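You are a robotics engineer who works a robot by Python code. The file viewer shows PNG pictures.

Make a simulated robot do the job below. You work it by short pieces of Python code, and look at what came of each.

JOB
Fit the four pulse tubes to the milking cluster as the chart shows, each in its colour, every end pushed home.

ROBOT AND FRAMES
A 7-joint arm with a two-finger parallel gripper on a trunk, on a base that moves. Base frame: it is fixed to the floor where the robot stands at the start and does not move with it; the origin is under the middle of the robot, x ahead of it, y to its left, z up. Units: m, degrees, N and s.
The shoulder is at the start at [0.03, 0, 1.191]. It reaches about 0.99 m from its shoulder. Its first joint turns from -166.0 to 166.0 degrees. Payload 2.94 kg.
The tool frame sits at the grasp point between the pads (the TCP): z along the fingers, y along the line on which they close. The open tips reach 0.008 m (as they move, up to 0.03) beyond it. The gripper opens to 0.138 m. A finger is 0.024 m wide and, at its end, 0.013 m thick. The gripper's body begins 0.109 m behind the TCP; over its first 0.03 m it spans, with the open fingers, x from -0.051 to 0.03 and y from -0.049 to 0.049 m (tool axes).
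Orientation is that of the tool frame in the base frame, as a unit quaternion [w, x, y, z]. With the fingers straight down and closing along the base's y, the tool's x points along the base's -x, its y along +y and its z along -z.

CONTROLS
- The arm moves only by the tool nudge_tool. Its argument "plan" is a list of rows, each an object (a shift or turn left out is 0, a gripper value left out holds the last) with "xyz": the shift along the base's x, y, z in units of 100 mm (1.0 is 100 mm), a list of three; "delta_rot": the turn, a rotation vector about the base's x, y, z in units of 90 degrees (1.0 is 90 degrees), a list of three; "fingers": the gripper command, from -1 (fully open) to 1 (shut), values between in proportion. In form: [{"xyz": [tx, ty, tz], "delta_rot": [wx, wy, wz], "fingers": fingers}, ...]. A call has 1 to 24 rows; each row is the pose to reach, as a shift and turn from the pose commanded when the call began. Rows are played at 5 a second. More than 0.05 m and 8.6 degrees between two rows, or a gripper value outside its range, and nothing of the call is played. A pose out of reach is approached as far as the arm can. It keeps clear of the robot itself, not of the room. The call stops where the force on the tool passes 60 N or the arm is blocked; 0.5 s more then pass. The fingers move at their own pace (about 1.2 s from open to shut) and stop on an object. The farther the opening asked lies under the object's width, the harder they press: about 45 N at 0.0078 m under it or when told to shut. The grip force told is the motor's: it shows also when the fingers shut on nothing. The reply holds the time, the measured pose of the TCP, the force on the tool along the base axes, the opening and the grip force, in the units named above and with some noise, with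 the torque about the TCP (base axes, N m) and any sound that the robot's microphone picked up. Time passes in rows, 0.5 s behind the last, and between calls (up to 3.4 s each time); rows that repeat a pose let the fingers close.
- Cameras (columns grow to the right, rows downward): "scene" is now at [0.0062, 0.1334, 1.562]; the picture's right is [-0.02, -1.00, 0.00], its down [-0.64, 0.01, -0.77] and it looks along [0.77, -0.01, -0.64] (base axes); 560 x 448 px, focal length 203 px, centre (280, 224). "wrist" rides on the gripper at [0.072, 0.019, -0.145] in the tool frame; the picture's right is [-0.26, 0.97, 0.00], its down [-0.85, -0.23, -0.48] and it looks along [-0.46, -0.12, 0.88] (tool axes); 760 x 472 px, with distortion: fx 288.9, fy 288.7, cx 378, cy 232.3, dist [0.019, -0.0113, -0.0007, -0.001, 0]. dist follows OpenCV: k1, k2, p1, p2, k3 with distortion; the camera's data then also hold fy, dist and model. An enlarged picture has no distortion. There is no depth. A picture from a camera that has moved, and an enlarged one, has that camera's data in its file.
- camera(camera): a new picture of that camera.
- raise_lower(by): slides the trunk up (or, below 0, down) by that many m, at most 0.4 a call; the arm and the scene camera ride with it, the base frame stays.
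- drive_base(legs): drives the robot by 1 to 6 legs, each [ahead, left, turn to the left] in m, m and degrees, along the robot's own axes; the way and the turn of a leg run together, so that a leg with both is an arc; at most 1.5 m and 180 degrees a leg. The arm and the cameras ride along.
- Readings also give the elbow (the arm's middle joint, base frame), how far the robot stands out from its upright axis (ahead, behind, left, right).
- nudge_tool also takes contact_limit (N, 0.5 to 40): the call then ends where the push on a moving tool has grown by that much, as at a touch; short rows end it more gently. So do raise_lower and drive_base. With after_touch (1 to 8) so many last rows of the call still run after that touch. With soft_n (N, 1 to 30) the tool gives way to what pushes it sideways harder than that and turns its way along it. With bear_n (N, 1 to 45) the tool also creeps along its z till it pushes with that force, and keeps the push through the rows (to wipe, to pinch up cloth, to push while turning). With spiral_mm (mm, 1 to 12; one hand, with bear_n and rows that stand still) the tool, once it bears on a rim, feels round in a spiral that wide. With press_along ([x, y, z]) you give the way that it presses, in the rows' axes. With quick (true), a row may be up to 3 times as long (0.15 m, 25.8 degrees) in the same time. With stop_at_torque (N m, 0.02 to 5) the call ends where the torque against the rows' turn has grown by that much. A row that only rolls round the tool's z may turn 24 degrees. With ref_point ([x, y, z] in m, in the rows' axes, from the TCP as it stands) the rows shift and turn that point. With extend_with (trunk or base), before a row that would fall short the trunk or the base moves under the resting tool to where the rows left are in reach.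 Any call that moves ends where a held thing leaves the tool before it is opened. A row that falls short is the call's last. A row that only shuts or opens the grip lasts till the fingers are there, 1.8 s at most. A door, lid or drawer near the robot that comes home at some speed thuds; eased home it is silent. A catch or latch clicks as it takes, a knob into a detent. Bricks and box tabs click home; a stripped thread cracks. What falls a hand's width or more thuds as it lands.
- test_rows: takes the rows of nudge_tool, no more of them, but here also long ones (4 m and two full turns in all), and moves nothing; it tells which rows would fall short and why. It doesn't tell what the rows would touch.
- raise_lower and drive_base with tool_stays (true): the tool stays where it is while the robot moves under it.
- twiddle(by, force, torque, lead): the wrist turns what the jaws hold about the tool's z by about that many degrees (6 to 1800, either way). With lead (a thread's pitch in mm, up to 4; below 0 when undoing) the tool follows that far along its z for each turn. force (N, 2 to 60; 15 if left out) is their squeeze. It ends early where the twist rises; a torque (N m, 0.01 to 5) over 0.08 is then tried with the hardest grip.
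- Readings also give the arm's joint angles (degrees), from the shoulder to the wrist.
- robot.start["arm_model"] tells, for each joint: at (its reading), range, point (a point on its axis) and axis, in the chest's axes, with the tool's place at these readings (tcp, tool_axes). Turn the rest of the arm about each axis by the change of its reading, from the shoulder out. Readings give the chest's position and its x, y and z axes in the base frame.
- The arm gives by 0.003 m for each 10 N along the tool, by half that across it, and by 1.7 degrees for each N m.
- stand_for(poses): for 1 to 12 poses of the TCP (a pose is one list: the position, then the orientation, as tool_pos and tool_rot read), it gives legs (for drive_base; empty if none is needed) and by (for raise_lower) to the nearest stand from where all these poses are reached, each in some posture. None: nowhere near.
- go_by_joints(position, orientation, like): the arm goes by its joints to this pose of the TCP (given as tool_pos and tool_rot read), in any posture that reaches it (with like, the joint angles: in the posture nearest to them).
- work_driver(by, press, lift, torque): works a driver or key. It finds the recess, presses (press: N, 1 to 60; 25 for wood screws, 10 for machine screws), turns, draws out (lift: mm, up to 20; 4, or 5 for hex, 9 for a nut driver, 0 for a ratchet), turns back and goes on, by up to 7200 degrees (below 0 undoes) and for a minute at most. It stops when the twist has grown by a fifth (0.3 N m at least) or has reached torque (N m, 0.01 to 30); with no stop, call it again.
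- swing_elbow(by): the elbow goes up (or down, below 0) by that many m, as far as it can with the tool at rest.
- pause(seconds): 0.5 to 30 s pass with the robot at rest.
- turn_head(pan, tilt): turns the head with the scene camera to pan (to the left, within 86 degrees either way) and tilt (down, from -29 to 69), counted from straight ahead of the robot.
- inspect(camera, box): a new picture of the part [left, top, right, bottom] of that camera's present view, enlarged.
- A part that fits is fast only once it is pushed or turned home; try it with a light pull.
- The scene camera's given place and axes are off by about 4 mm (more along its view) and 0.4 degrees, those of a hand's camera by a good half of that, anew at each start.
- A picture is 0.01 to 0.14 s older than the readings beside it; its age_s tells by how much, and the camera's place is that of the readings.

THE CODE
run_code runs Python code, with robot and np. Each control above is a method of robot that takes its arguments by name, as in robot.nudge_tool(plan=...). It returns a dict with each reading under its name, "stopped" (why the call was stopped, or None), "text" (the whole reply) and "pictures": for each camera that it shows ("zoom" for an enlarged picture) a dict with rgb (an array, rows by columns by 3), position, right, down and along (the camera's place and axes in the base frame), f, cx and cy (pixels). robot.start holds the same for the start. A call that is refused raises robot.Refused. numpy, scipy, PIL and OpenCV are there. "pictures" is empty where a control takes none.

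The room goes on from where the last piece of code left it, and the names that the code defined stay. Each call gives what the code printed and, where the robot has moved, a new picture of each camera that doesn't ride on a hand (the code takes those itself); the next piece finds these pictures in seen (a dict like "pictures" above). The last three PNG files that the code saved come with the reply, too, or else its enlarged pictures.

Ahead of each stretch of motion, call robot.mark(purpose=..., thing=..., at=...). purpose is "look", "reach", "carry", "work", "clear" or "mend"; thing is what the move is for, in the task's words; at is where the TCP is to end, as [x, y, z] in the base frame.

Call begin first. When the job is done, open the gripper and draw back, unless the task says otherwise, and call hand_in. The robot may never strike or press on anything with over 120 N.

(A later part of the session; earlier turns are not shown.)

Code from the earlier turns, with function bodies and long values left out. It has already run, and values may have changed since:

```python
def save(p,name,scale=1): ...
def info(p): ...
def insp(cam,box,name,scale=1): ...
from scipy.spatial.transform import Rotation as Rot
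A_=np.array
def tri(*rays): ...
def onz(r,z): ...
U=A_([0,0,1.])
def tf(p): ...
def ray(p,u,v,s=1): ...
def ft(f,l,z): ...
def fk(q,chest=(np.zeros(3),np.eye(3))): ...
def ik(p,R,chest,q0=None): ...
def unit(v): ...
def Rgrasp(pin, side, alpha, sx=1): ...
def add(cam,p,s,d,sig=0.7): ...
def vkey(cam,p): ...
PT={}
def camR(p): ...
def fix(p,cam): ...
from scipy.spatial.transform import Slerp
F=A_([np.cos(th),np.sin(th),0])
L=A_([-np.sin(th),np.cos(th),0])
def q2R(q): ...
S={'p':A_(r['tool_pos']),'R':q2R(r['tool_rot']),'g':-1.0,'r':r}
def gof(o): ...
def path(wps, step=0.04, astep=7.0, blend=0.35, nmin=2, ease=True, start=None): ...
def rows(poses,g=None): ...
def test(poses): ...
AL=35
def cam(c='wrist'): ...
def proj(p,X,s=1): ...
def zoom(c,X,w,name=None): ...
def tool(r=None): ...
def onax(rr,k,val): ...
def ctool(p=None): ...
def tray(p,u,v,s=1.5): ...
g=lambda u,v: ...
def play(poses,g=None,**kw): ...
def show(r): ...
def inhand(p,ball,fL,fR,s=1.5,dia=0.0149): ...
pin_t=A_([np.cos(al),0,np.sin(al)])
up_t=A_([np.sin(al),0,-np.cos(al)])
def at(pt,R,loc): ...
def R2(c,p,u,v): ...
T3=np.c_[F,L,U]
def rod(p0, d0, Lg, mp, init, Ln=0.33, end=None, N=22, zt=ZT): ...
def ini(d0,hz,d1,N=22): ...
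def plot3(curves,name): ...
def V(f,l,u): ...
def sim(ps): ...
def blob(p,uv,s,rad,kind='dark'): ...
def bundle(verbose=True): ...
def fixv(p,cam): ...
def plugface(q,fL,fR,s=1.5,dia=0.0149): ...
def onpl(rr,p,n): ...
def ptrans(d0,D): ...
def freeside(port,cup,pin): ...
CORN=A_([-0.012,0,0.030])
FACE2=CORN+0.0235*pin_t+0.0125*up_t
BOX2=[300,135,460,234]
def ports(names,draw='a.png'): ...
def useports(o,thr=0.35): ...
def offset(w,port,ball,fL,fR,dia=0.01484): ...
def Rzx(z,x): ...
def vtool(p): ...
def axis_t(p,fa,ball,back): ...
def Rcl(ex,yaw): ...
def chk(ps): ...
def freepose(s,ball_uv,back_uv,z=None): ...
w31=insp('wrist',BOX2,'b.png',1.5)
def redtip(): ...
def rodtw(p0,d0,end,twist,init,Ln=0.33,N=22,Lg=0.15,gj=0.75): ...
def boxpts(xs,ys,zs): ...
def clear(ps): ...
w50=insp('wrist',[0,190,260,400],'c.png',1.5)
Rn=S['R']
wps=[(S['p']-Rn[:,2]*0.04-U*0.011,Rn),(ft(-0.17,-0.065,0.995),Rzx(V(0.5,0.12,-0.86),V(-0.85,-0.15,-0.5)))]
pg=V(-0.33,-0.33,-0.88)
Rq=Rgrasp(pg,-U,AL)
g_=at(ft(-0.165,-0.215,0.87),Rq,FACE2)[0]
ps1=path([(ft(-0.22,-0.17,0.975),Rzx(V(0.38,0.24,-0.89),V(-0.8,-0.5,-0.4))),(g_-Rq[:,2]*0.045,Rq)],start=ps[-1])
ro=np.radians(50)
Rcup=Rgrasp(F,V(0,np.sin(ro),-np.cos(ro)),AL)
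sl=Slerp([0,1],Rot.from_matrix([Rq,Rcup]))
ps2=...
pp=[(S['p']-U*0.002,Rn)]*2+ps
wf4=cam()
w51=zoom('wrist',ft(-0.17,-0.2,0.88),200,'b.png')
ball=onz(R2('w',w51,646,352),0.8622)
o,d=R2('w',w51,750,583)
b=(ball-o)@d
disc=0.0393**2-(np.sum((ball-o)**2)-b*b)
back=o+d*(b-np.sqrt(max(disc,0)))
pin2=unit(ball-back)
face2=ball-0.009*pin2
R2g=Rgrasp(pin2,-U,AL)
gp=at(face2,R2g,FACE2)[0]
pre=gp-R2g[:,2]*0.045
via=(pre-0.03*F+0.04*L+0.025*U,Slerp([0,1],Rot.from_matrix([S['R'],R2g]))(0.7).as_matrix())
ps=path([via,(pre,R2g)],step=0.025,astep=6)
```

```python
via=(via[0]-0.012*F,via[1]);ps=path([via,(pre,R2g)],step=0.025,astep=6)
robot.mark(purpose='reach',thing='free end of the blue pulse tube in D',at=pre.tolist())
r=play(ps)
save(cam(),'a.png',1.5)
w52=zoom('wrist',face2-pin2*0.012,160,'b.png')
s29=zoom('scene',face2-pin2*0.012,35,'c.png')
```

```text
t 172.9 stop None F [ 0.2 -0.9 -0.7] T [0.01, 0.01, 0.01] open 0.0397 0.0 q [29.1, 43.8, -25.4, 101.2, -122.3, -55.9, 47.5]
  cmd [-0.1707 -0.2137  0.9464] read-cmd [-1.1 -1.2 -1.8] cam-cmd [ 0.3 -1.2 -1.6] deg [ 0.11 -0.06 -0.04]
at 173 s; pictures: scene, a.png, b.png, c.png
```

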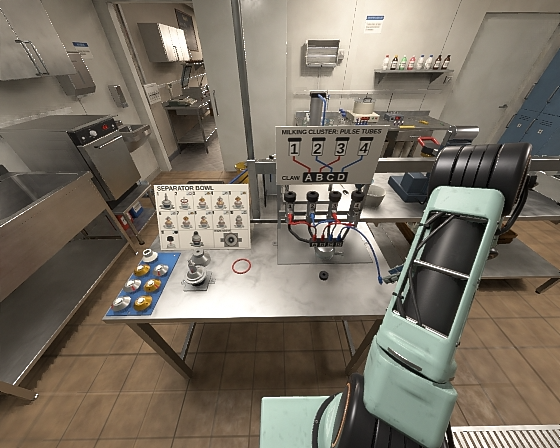

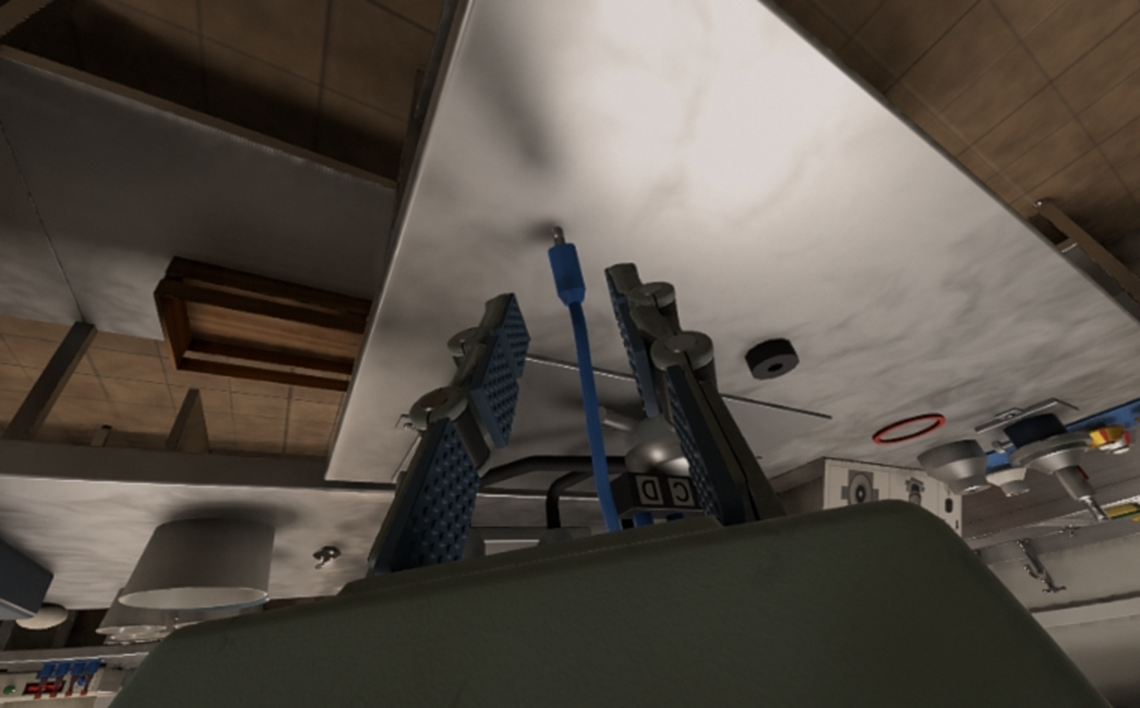

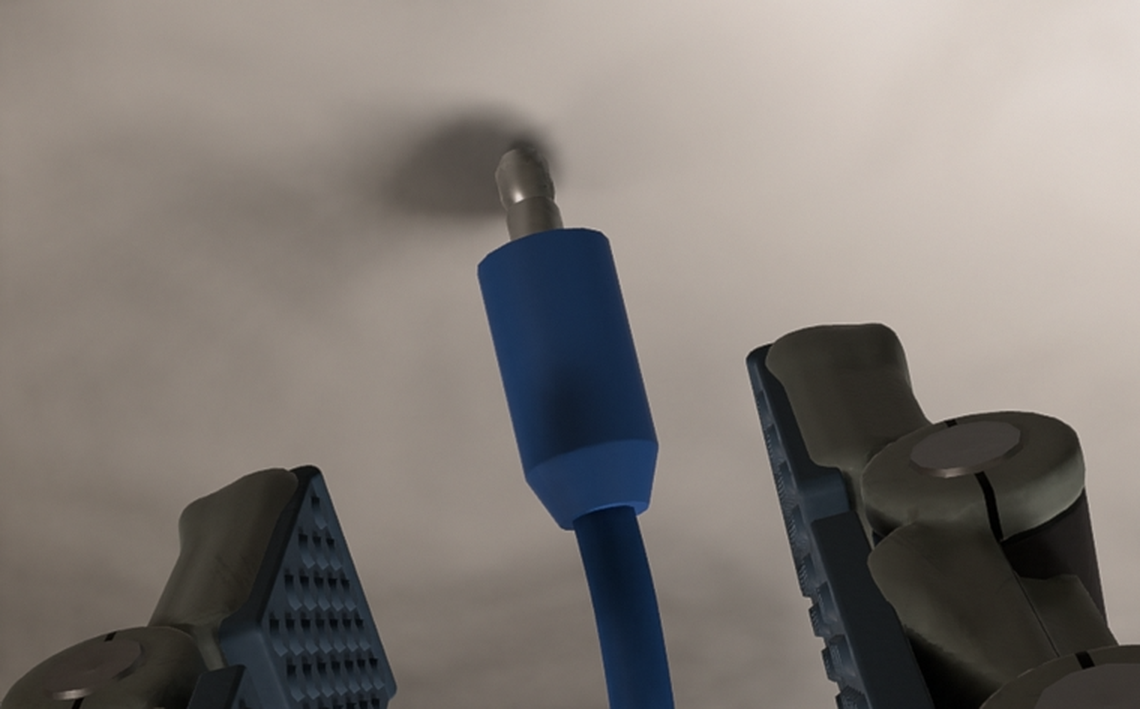

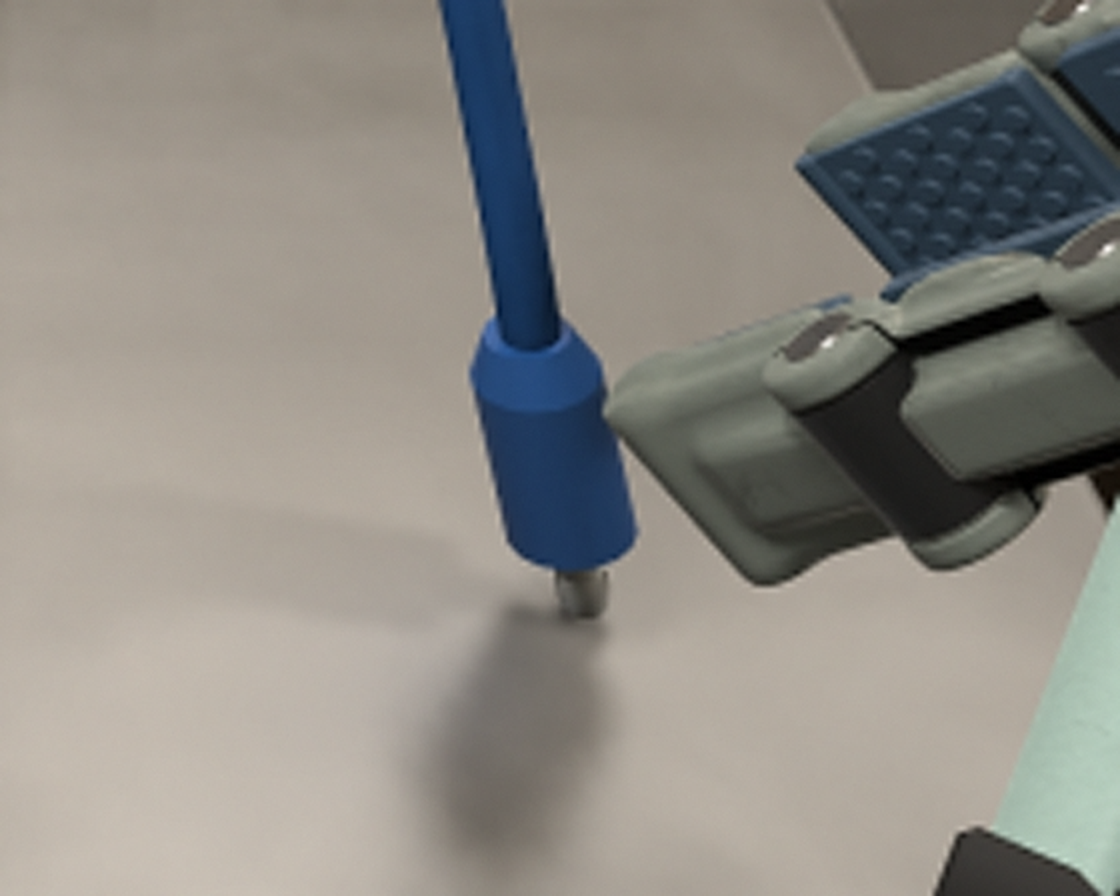

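```python
ball,e1=tri(R2('s',s29,582,593),R2('w',w52,525,177));back,e2=tri(R2('s',s29,529,333),R2('w',w52,604,515))
print(tf(ball),e1,tf(back),e2,np.linalg.norm(ball-back),T3.T@unit(ball-back))
fz=plugface(fix(w52,'w'),(477,271),(609,238),dia=0.01484);print(tf(fz),tf(ball-0.009*unit(ball-back)))
pin2=unit(ball-back);face2=(ball-0.009*pin2)*0.6+fz*0.4
assert np.linalg.norm(fz-face2)<0.002
R2g=Rgrasp(pin2,-U,AL);gp=at(face2,R2g,FACE2+0.0005*pin_t)[0]-(ctool(w52)[0]-S['p'])
robot.mark(purpose='reach',thing='free end of the blue pulse tube in D',at=gp.tolist())
ps=path([(gp,R2g)],step=0.015)
r=play(ps+[ps[-1]]*2,[gof(0.034)]*(len(ps)-1)+[gof(0.028),gof(0.02),1.0])
w53=insp('wrist',BOX2,'a.png',1.5)
```

```text
[-0.1559 -0.2007  0.8606] [0.21, 0.21] [-0.1428 -0.1884  0.8959] [0.13, 0.13] 0.039619968040540715 [-0.3325 -0.3105 -0.8905]
[-0.1543 -0.1991  0.8712] [-0.153  -0.1979  0.8686]
t 175.4 stop None F [-0.7  0.2  0.2] T [-0.01, 0.01, -0.01] open 0.0148 45.1 q [29.0, 48.3, -22.7, 100.6, -118.3, -52.9, 44.8]
  >> ['mean force: [-0.21, -0.11, 0.03]']
  cmd [-0.1557 -0.199   0.9078] read-cmd [-1.1  0.8 -0.7] cam-cmd [ 0.3 -0.1 -1.6] deg [ 0.02  0.11 -0.15]
at 175 s; pictures: scene, a.png
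```

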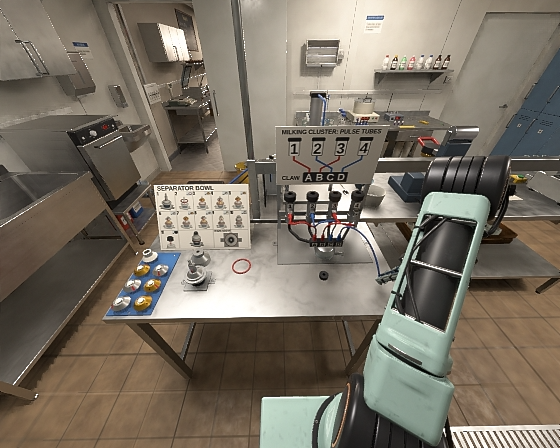

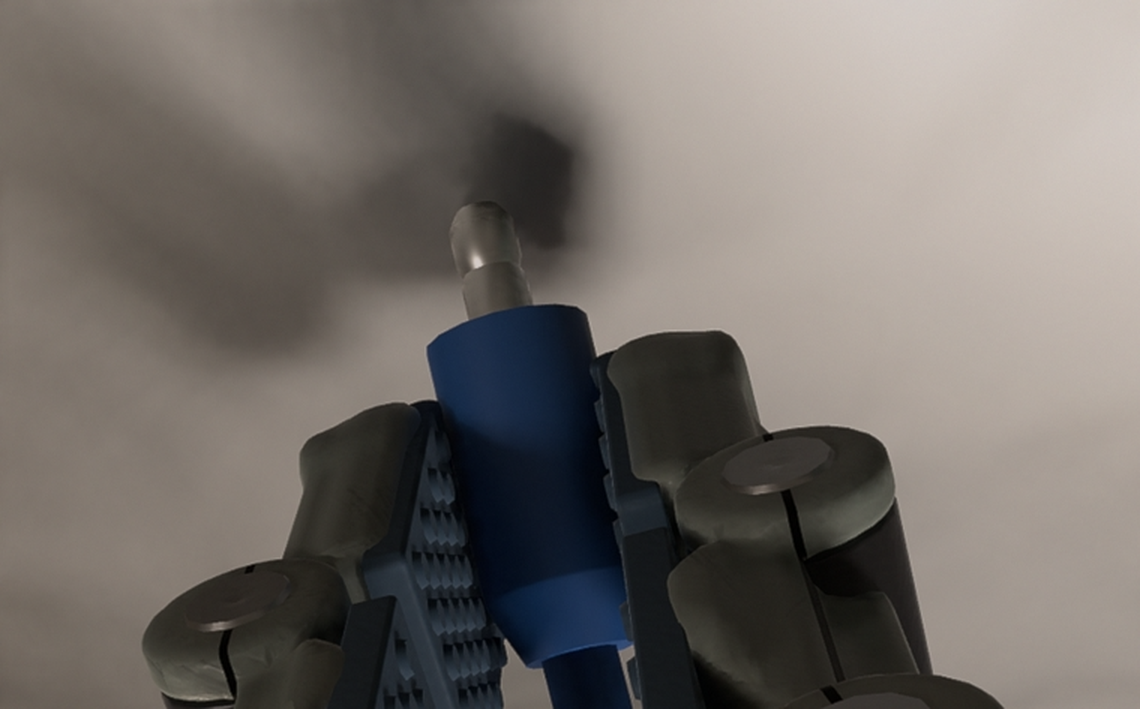

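```python
fa=inhand(w53,(485,235),(426,349),(586,314),dia=0.01484);axis_t(w53,fa,(485,235),(580,655))
print('above corner',(fa-CORN)@up_t,'ahead',(fa-CORN)@pin_t)
sl=Slerp([0,1],Rot.from_matrix([R2g,Rcup]))
wps2=[at(ft(-0.12,-0.225,0.97),sl(0.3).as_matrix(),fa),at(ft(0.045,-0.185,1.015),sl(0.85).as_matrix(),fa),at(PT['4']-0.021*F+0.0015*U+0.001*L,Rcup,fa)]
ps=path(wps2,step=0.025,astep=6.5)
tx=robot.test_rows(plan=rows(ps+[at(PT['4']+0.009*F,Rcup,fa)]))['text'];print(len(ps),tx)
if 'every row' in tx:
    robot.mark(purpose='carry',thing='blue pulse tube from D to cup 4',at=wps2[-1][0].tolist())
    r=play(ps)
    save(cam(),'a.png',1.5)
    w54=insp('wrist',BOX2,'b.png',1.5)
    s30=zoom('scene',ft(0.03,-0.08,1.02),80,'c.png')
```

```text
face [15.5256 -0.3251 33.1081] ball on y=0 [23.7905  0.     35.9897]
len 39.7 yaw -0.08
above corner 0.01324203369358818 ahead 0.02433040444520358
21 every row is in reach
t 180.1 stop None F [ 0.  -1.1 -0.4] T [0.0, 0.0, 0.04] open 0.0148 44.6 q [39.5, 63.1, 0.3, 59.8, -116.3, -71.1, -53.6]
  cmd [ 0.0588 -0.1632  1.0218] read-cmd [ 0.5  0.6 -1.7] cam-cmd [ 0.7 -0.4 -2.7] deg [ 0.28 -0.24  0.12]
at 180 s; pictures: scene, a.png, b.png, c.png
```

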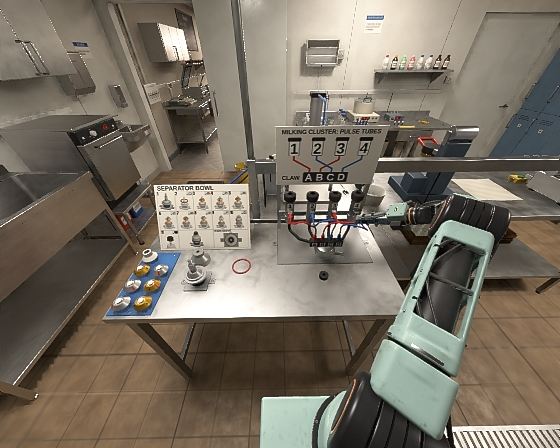

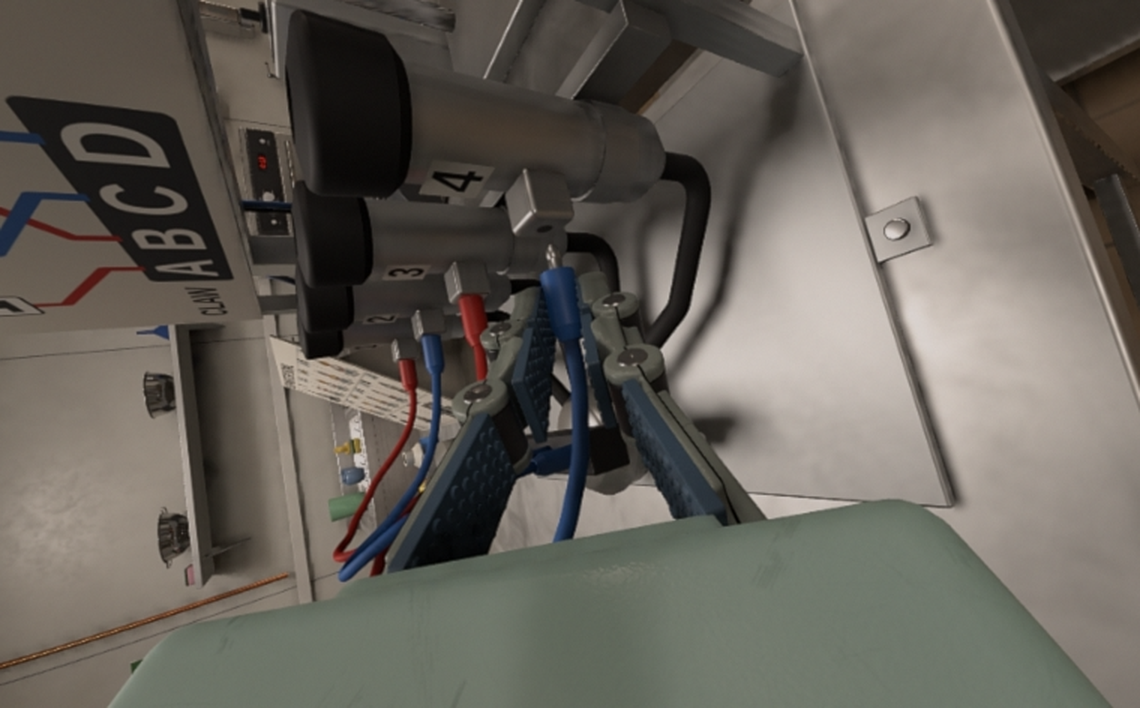

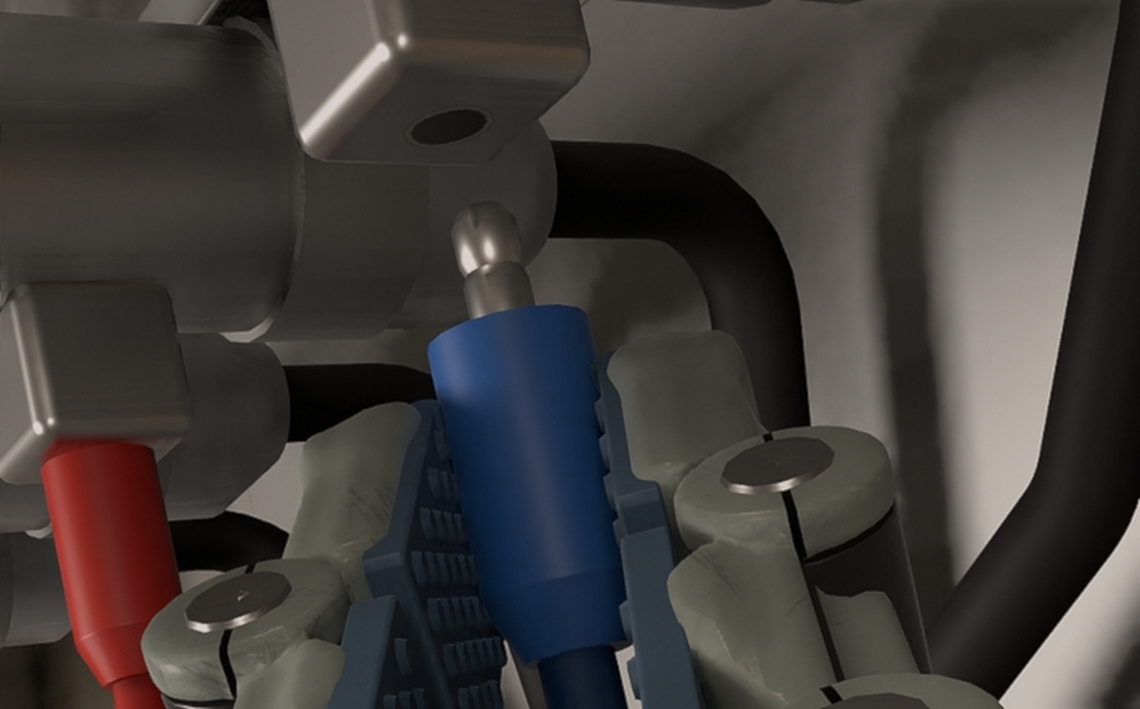

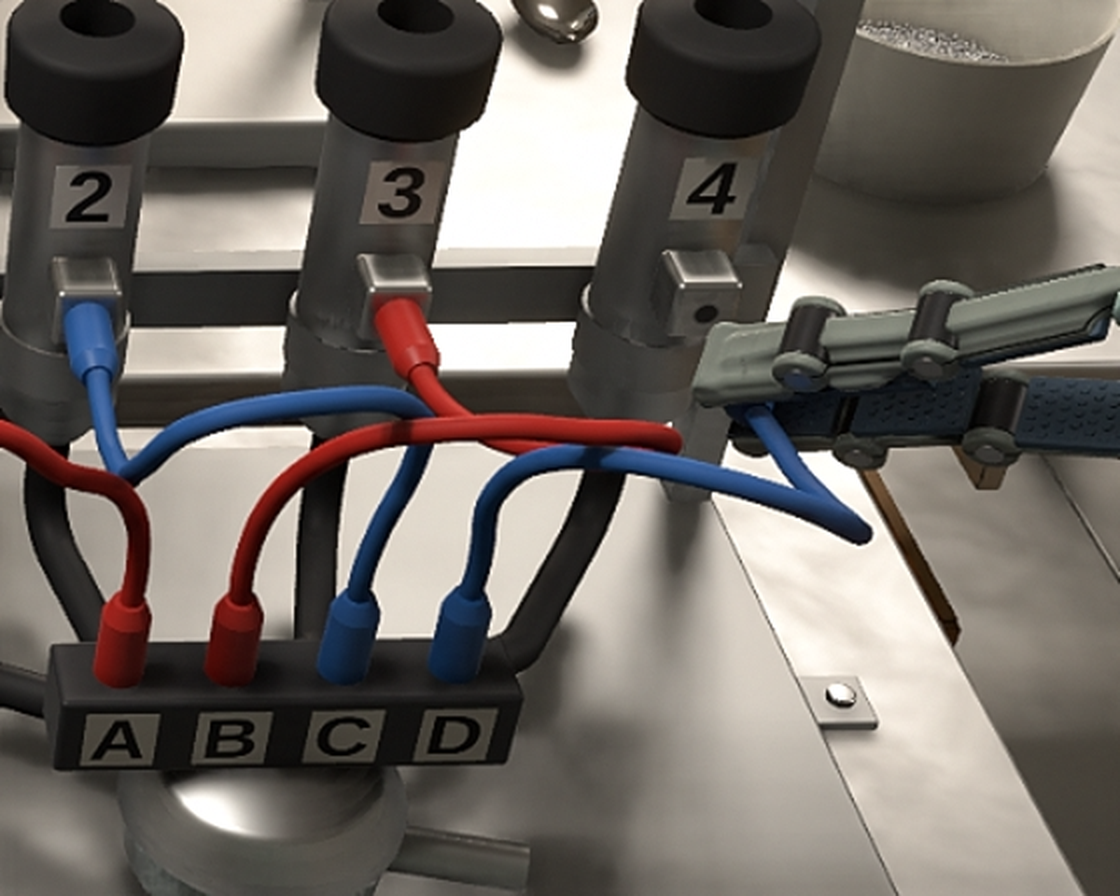

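```python
dpx=proj(fixv(w31,'w'),PT['2'],1.5)-[154,455.5];print(dpx)
o=ports('4');w54=insp('wrist',BOX2,'b.png',1.5)
add('w',w54,1.5,{'3':tuple(A_([97,455])+dpx)},1.2);useports(o)
e=offset(w54,'4',(486,235),(427,349),(587,314))
assert np.linalg.norm(e-(e@F)*F)<0.003
home=S['p']-e
robot.mark(purpose='work',thing='blue pulse tube into cup 4',at=home.tolist())
r=play([(home-F*h,Rcup) for h in (0.017,0.014,0.0115,0.0092)])
w55=insp('wrist',BOX2,'c.png',1.5)
```

```text
[2.8378 7.1486]
4 [-4.3  7.1] 0.72
s [3.5 0.  3.7] [ 0.08 -0.26  0.04]
w [ 0.4  0.2 -2.2] [-0.14  0.05  0.1 ]
rms 0.25 max 1.08 cost 48.2 212
face-port [-20.04  -0.62  -1.04] ball-port [-10.74  -0.62  -1.05] along view 0.06
t 181.1 stop None F [ 0.4 -0.7  0.7] T [0.01, 0.02, 0.0] open 0.0148 45.4 q [38.8, 64.5, 0.1, 56.8, -116.4, -71.5, -51.7]
  cmd [ 0.0696 -0.1626  1.0229] read-cmd [-0.2 -1.  -2.7] cam-cmd [-0.7 -0.  -2.4] deg [ 0.24 -0.08  0.17]
at 181 s; pictures: scene, a.png, b.png, c.png
```

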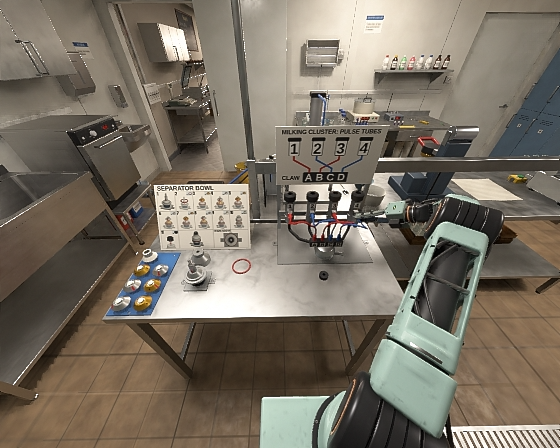

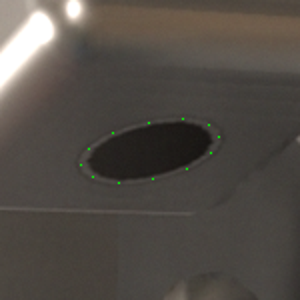

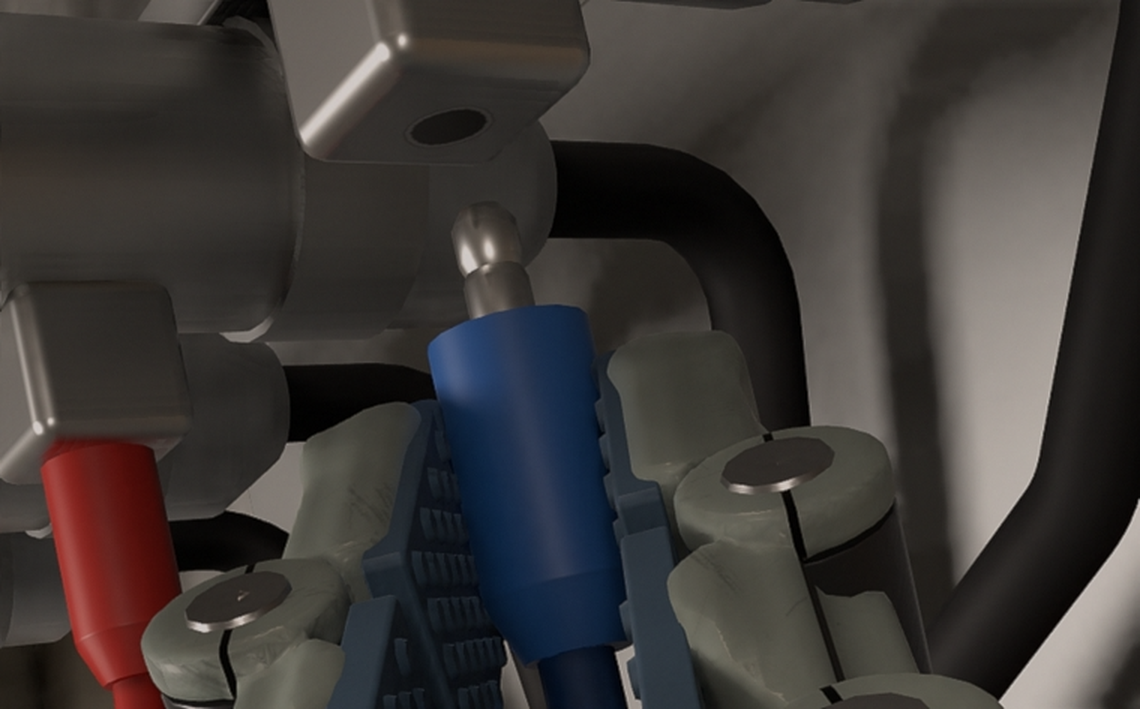

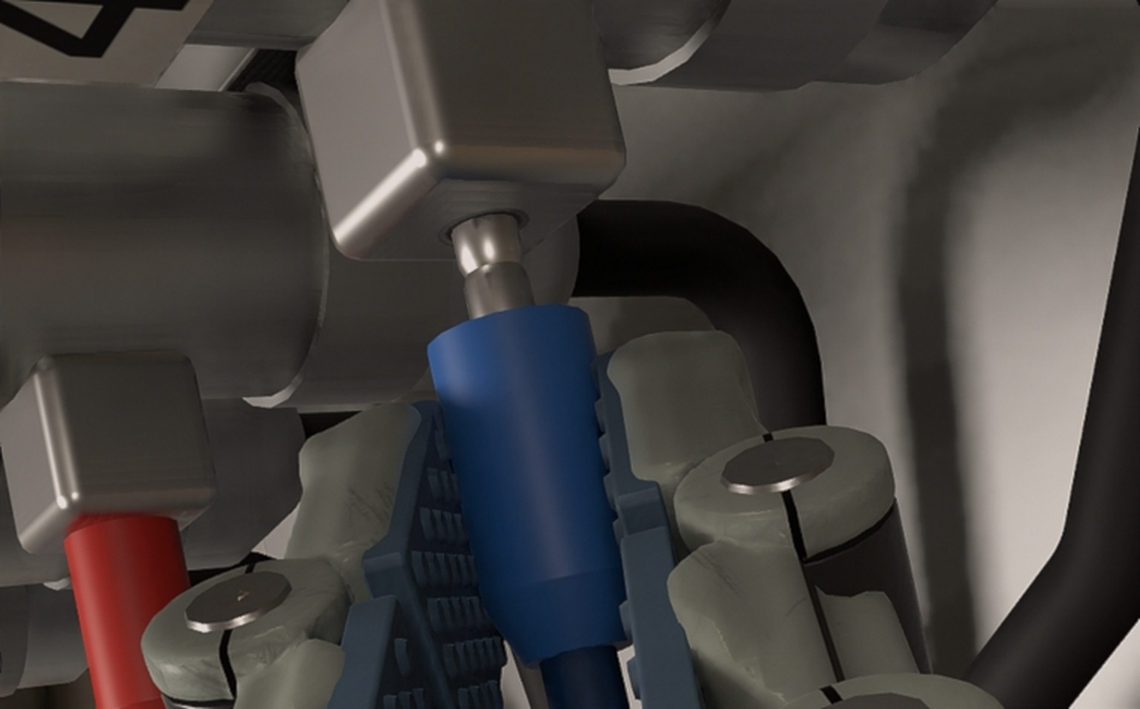

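```python
r=play([(home+F*h,Rcup) for h in (-0.0065,-0.004,-0.0015,0.001,0.003,0.005,0.007,0.0085)],contact_limit=22)
w55=insp('wrist',BOX2,'a.png',1.5)
if 'snap' in r['text']:
    robot.mark(purpose='work',thing='blue pulse tube in cup 4, light pull',at=(home-F*0.001).tolist())
    r=play([(home+F*h,Rcup) for h in (0.003,-0.0008,-0.0008,-0.0008)])
    w55=insp('wrist',BOX2,'b.png',1.5)
```

```text
t 183.0 stop None F [-13.    2.1  -0.5] T [0.0, 0.17, 0.26] open 0.0148 44.9 q [37.9, 67.3, -0.4, 50.8, -117.2, -73.2, -48.4]
  >> ['heard: snap']
  cmd [ 0.0873 -0.1626  1.0229] read-cmd [-6.7 -0.9 -1.7] cam-cmd [-6.8 -1.6 -2.6] deg [0.12 0.37 0.6 ]
t 183.8 stop None F [ 4.1 -0.2 -1.1] T [-0.03, 0.02, 0.0] open 0.0148 44.7 q [38.1, 65.8, -0.2, 53.9, -116.3, -71.7, -50.2]
  >> ['mean force: [3.97, 0.46, -1.49]']
  cmd [ 0.078  -0.1626  1.0229] read-cmd [ 2.2 -0.4 -2. ] cam-cmd [ 3.  -0.4 -1.8] deg [ 0.14 -0.17 -0.05]
at 184 s; pictures: scene, a.png, b.png
```

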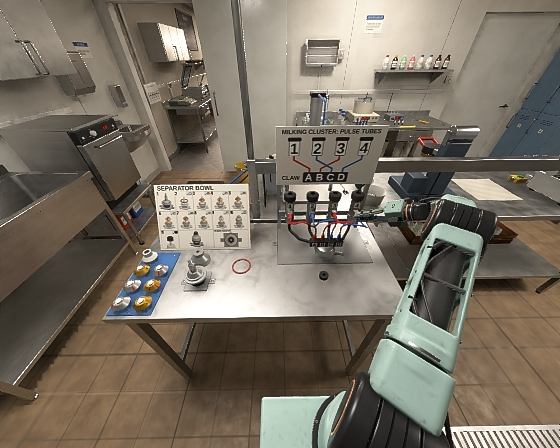

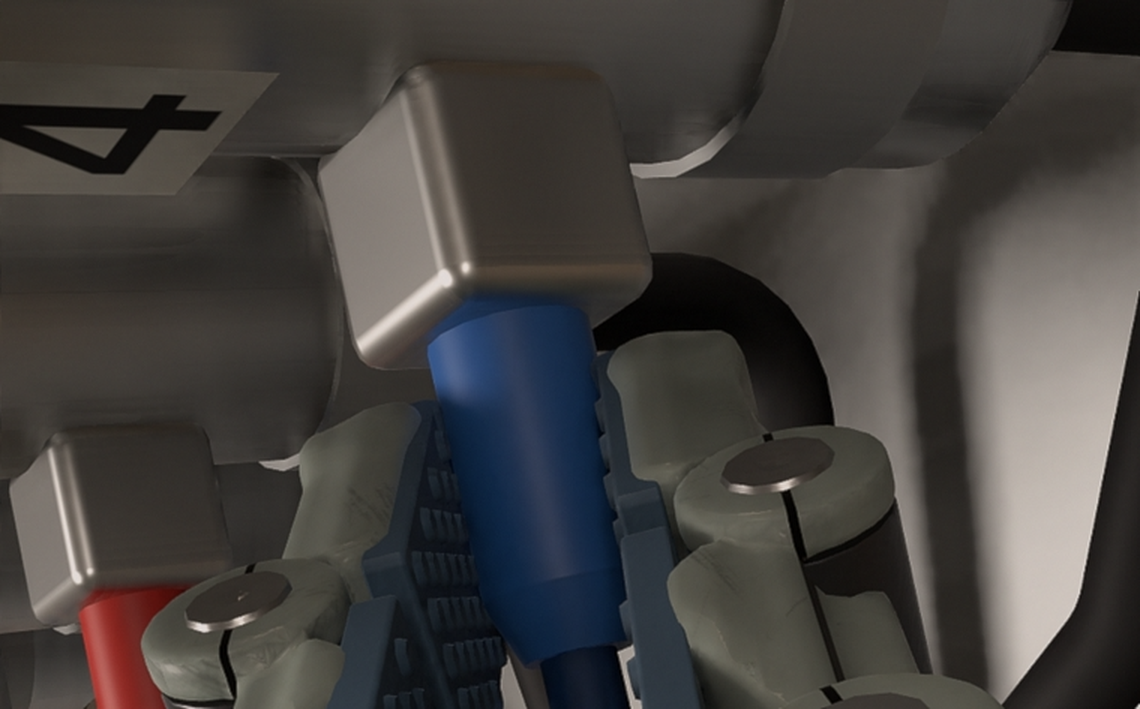

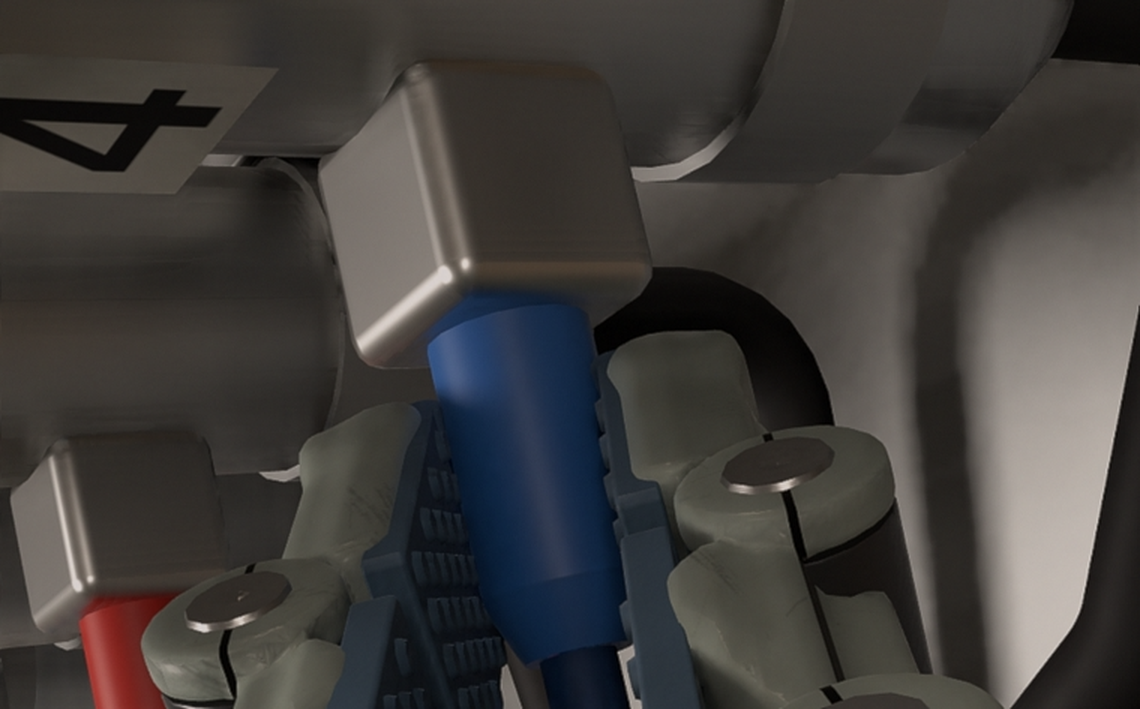

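```python
Rn=S['R'];endp=S['p']-Rn[:,2]*0.13-0.07*F+0.05*U
ps=path([(S['p']-Rn[:,2]*0.08,Rn),(endp,Rn)],step=0.025)
tx=robot.test_rows(plan=rows(ps))['text'];print(len(ps),tx)
if 'every row' in tx:
    robot.mark(purpose='clear',thing='milking cluster',at=endp.tolist())
    pp=[(S['p'],Rn)]+ps
    r=play(pp,[gof(0.028)]*5+[-1.0]*(len(pp)-5))
    s31=zoom('scene',ft(0.02,-0.01,1.0),100,'a.png')
    s32=insp('scene',[100,160,420,330],'b.png',2)
    save(cam(),'c.png',1.5)
```

```text
11 every row is in reach
t 187.7 stop None F [ 0.   0.6 -0.6] T [-0.02, 0.05, -0.01] open 0.1377 0.0 q [49.7, 48.0, -5.0, 68.3, -119.7, -86.2, -54.6]
  cmd [-0.0666 -0.2441  1.1413] read-cmd [ 1.2  0.7 -0.2] cam-cmd [ 0.8  0.8 -1.7] deg [-0.19 -0.24  0.1 ]
at 188 s; pictures: scene, a.png, b.png, c.png
```

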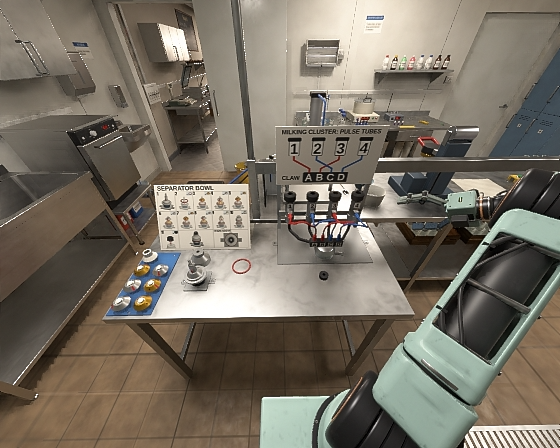

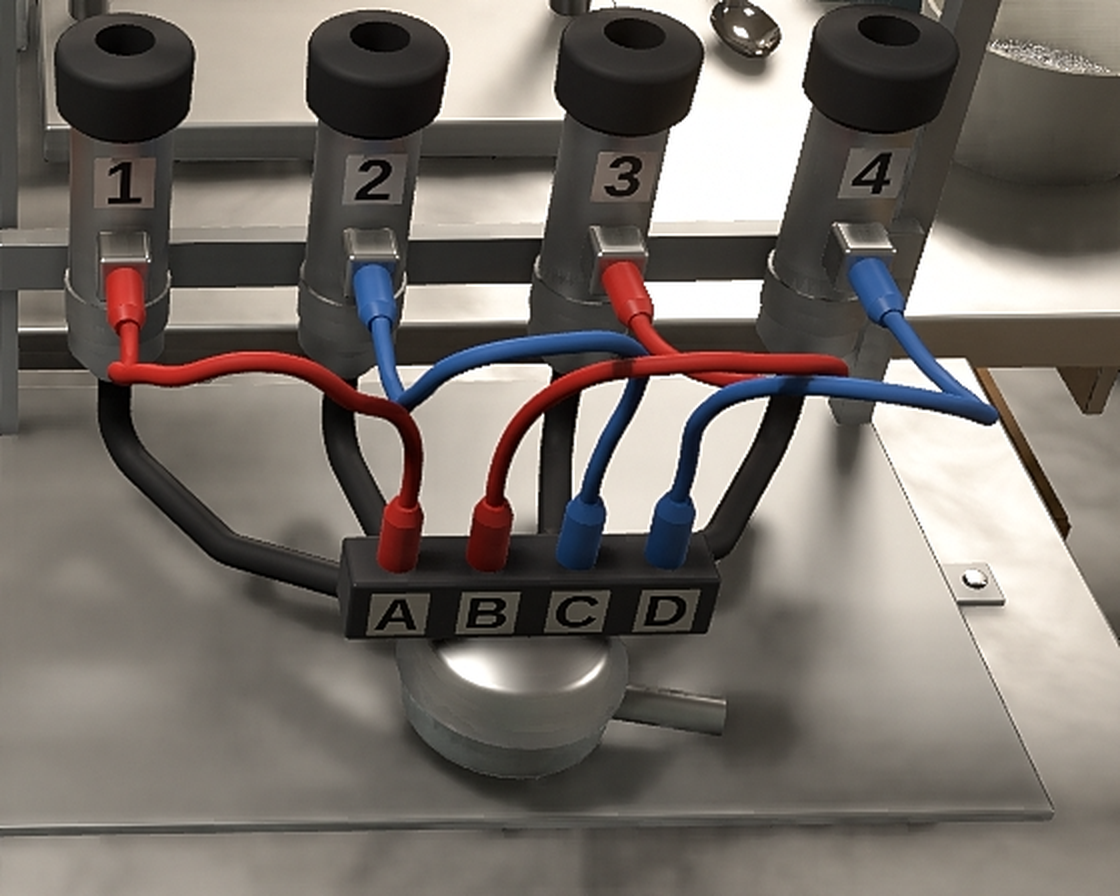

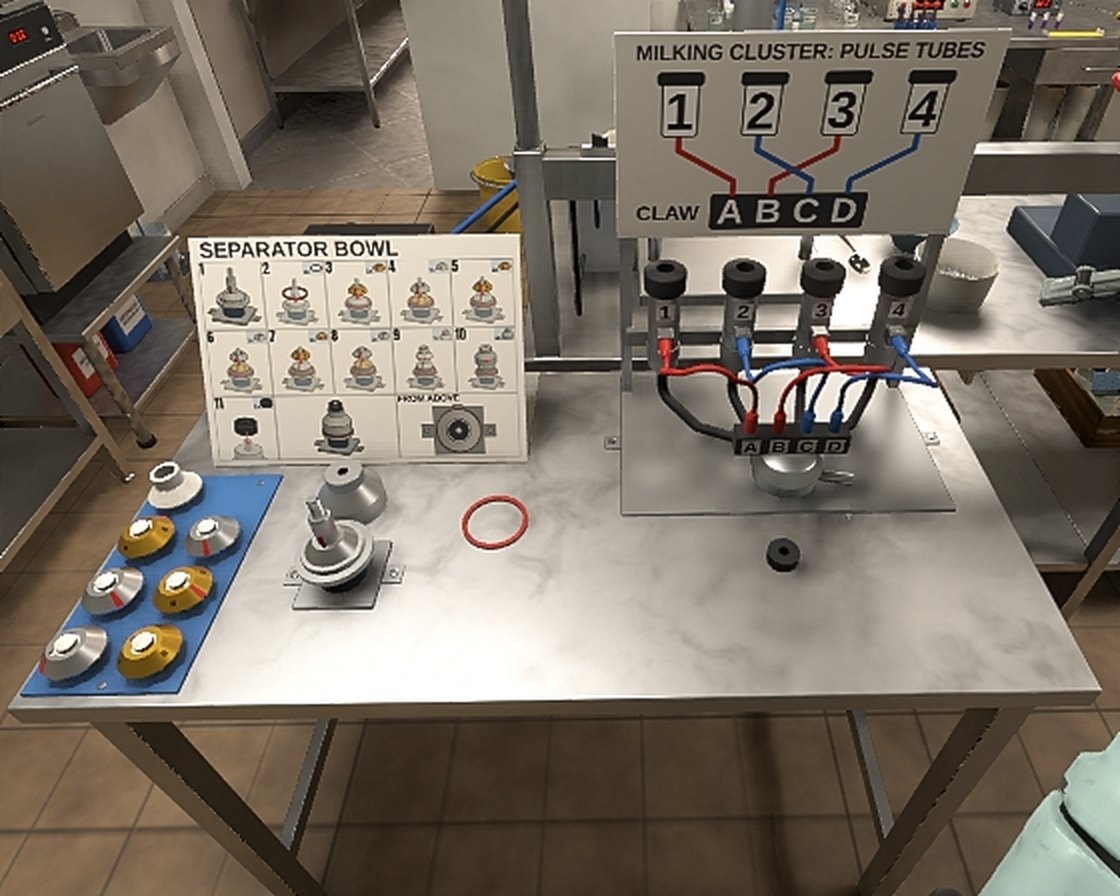

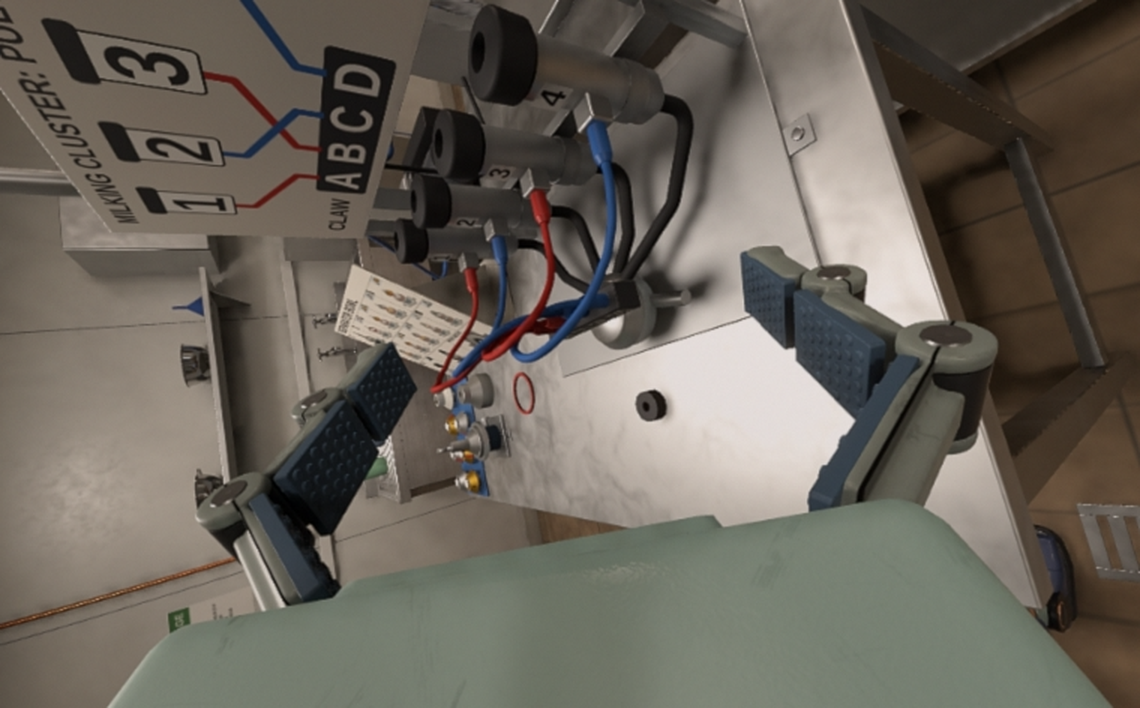

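```python
zoom('wrist',ft(0.1,-0.06,1.01),230,'a.png')
zoom('scene',ft(0.0,0.0,0.97),45,'b.png')
```

```text
at 188 s; pictures: a.png, b.png
```

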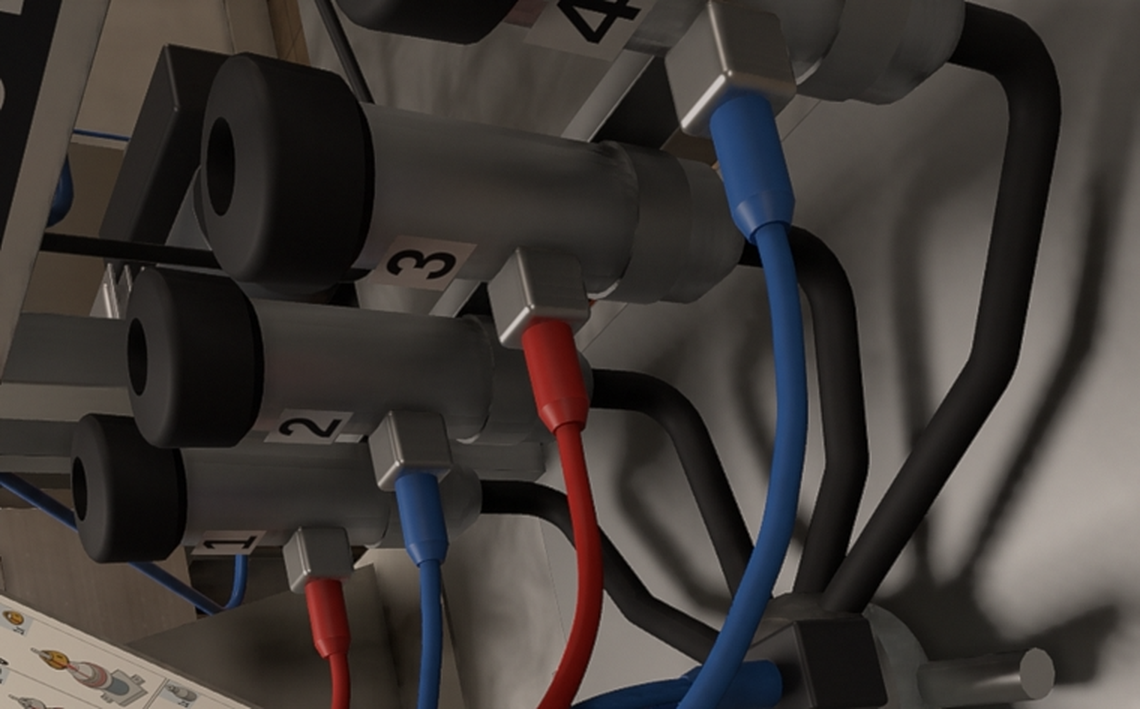

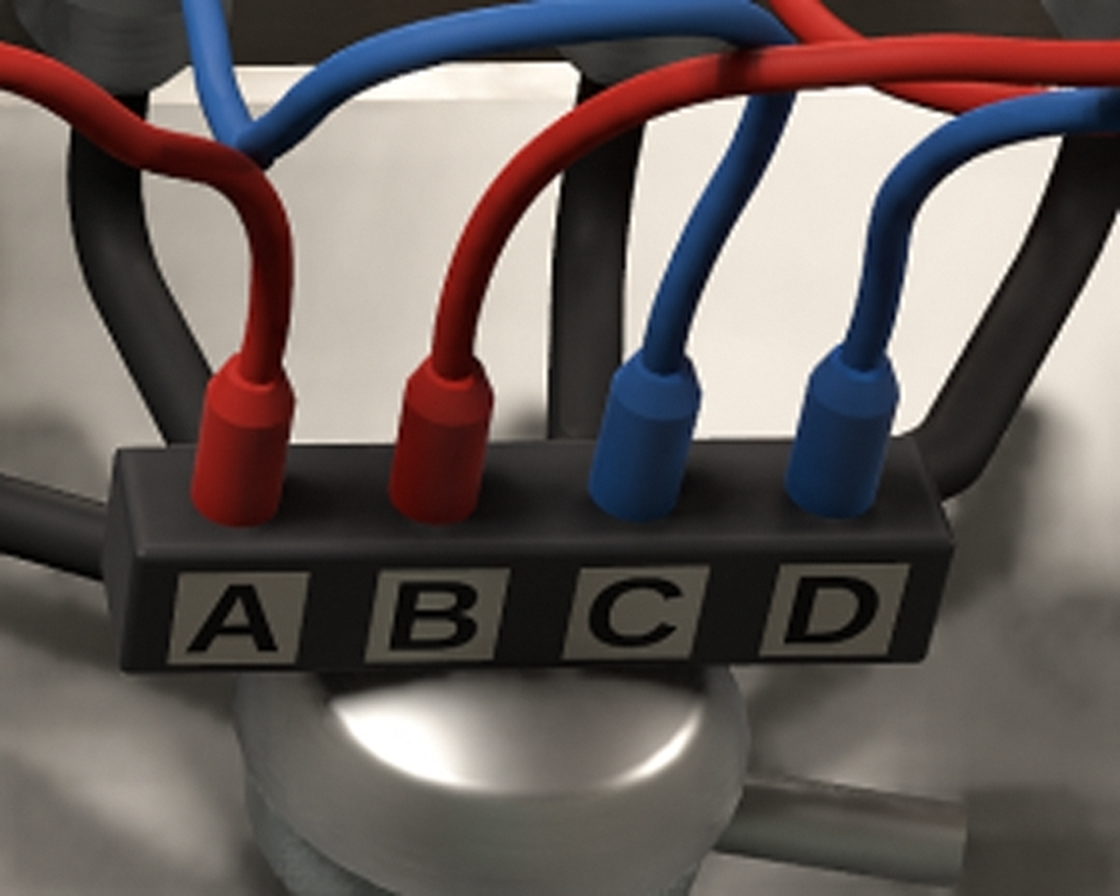

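Request:
hand_in()

```text
Handed in.
```

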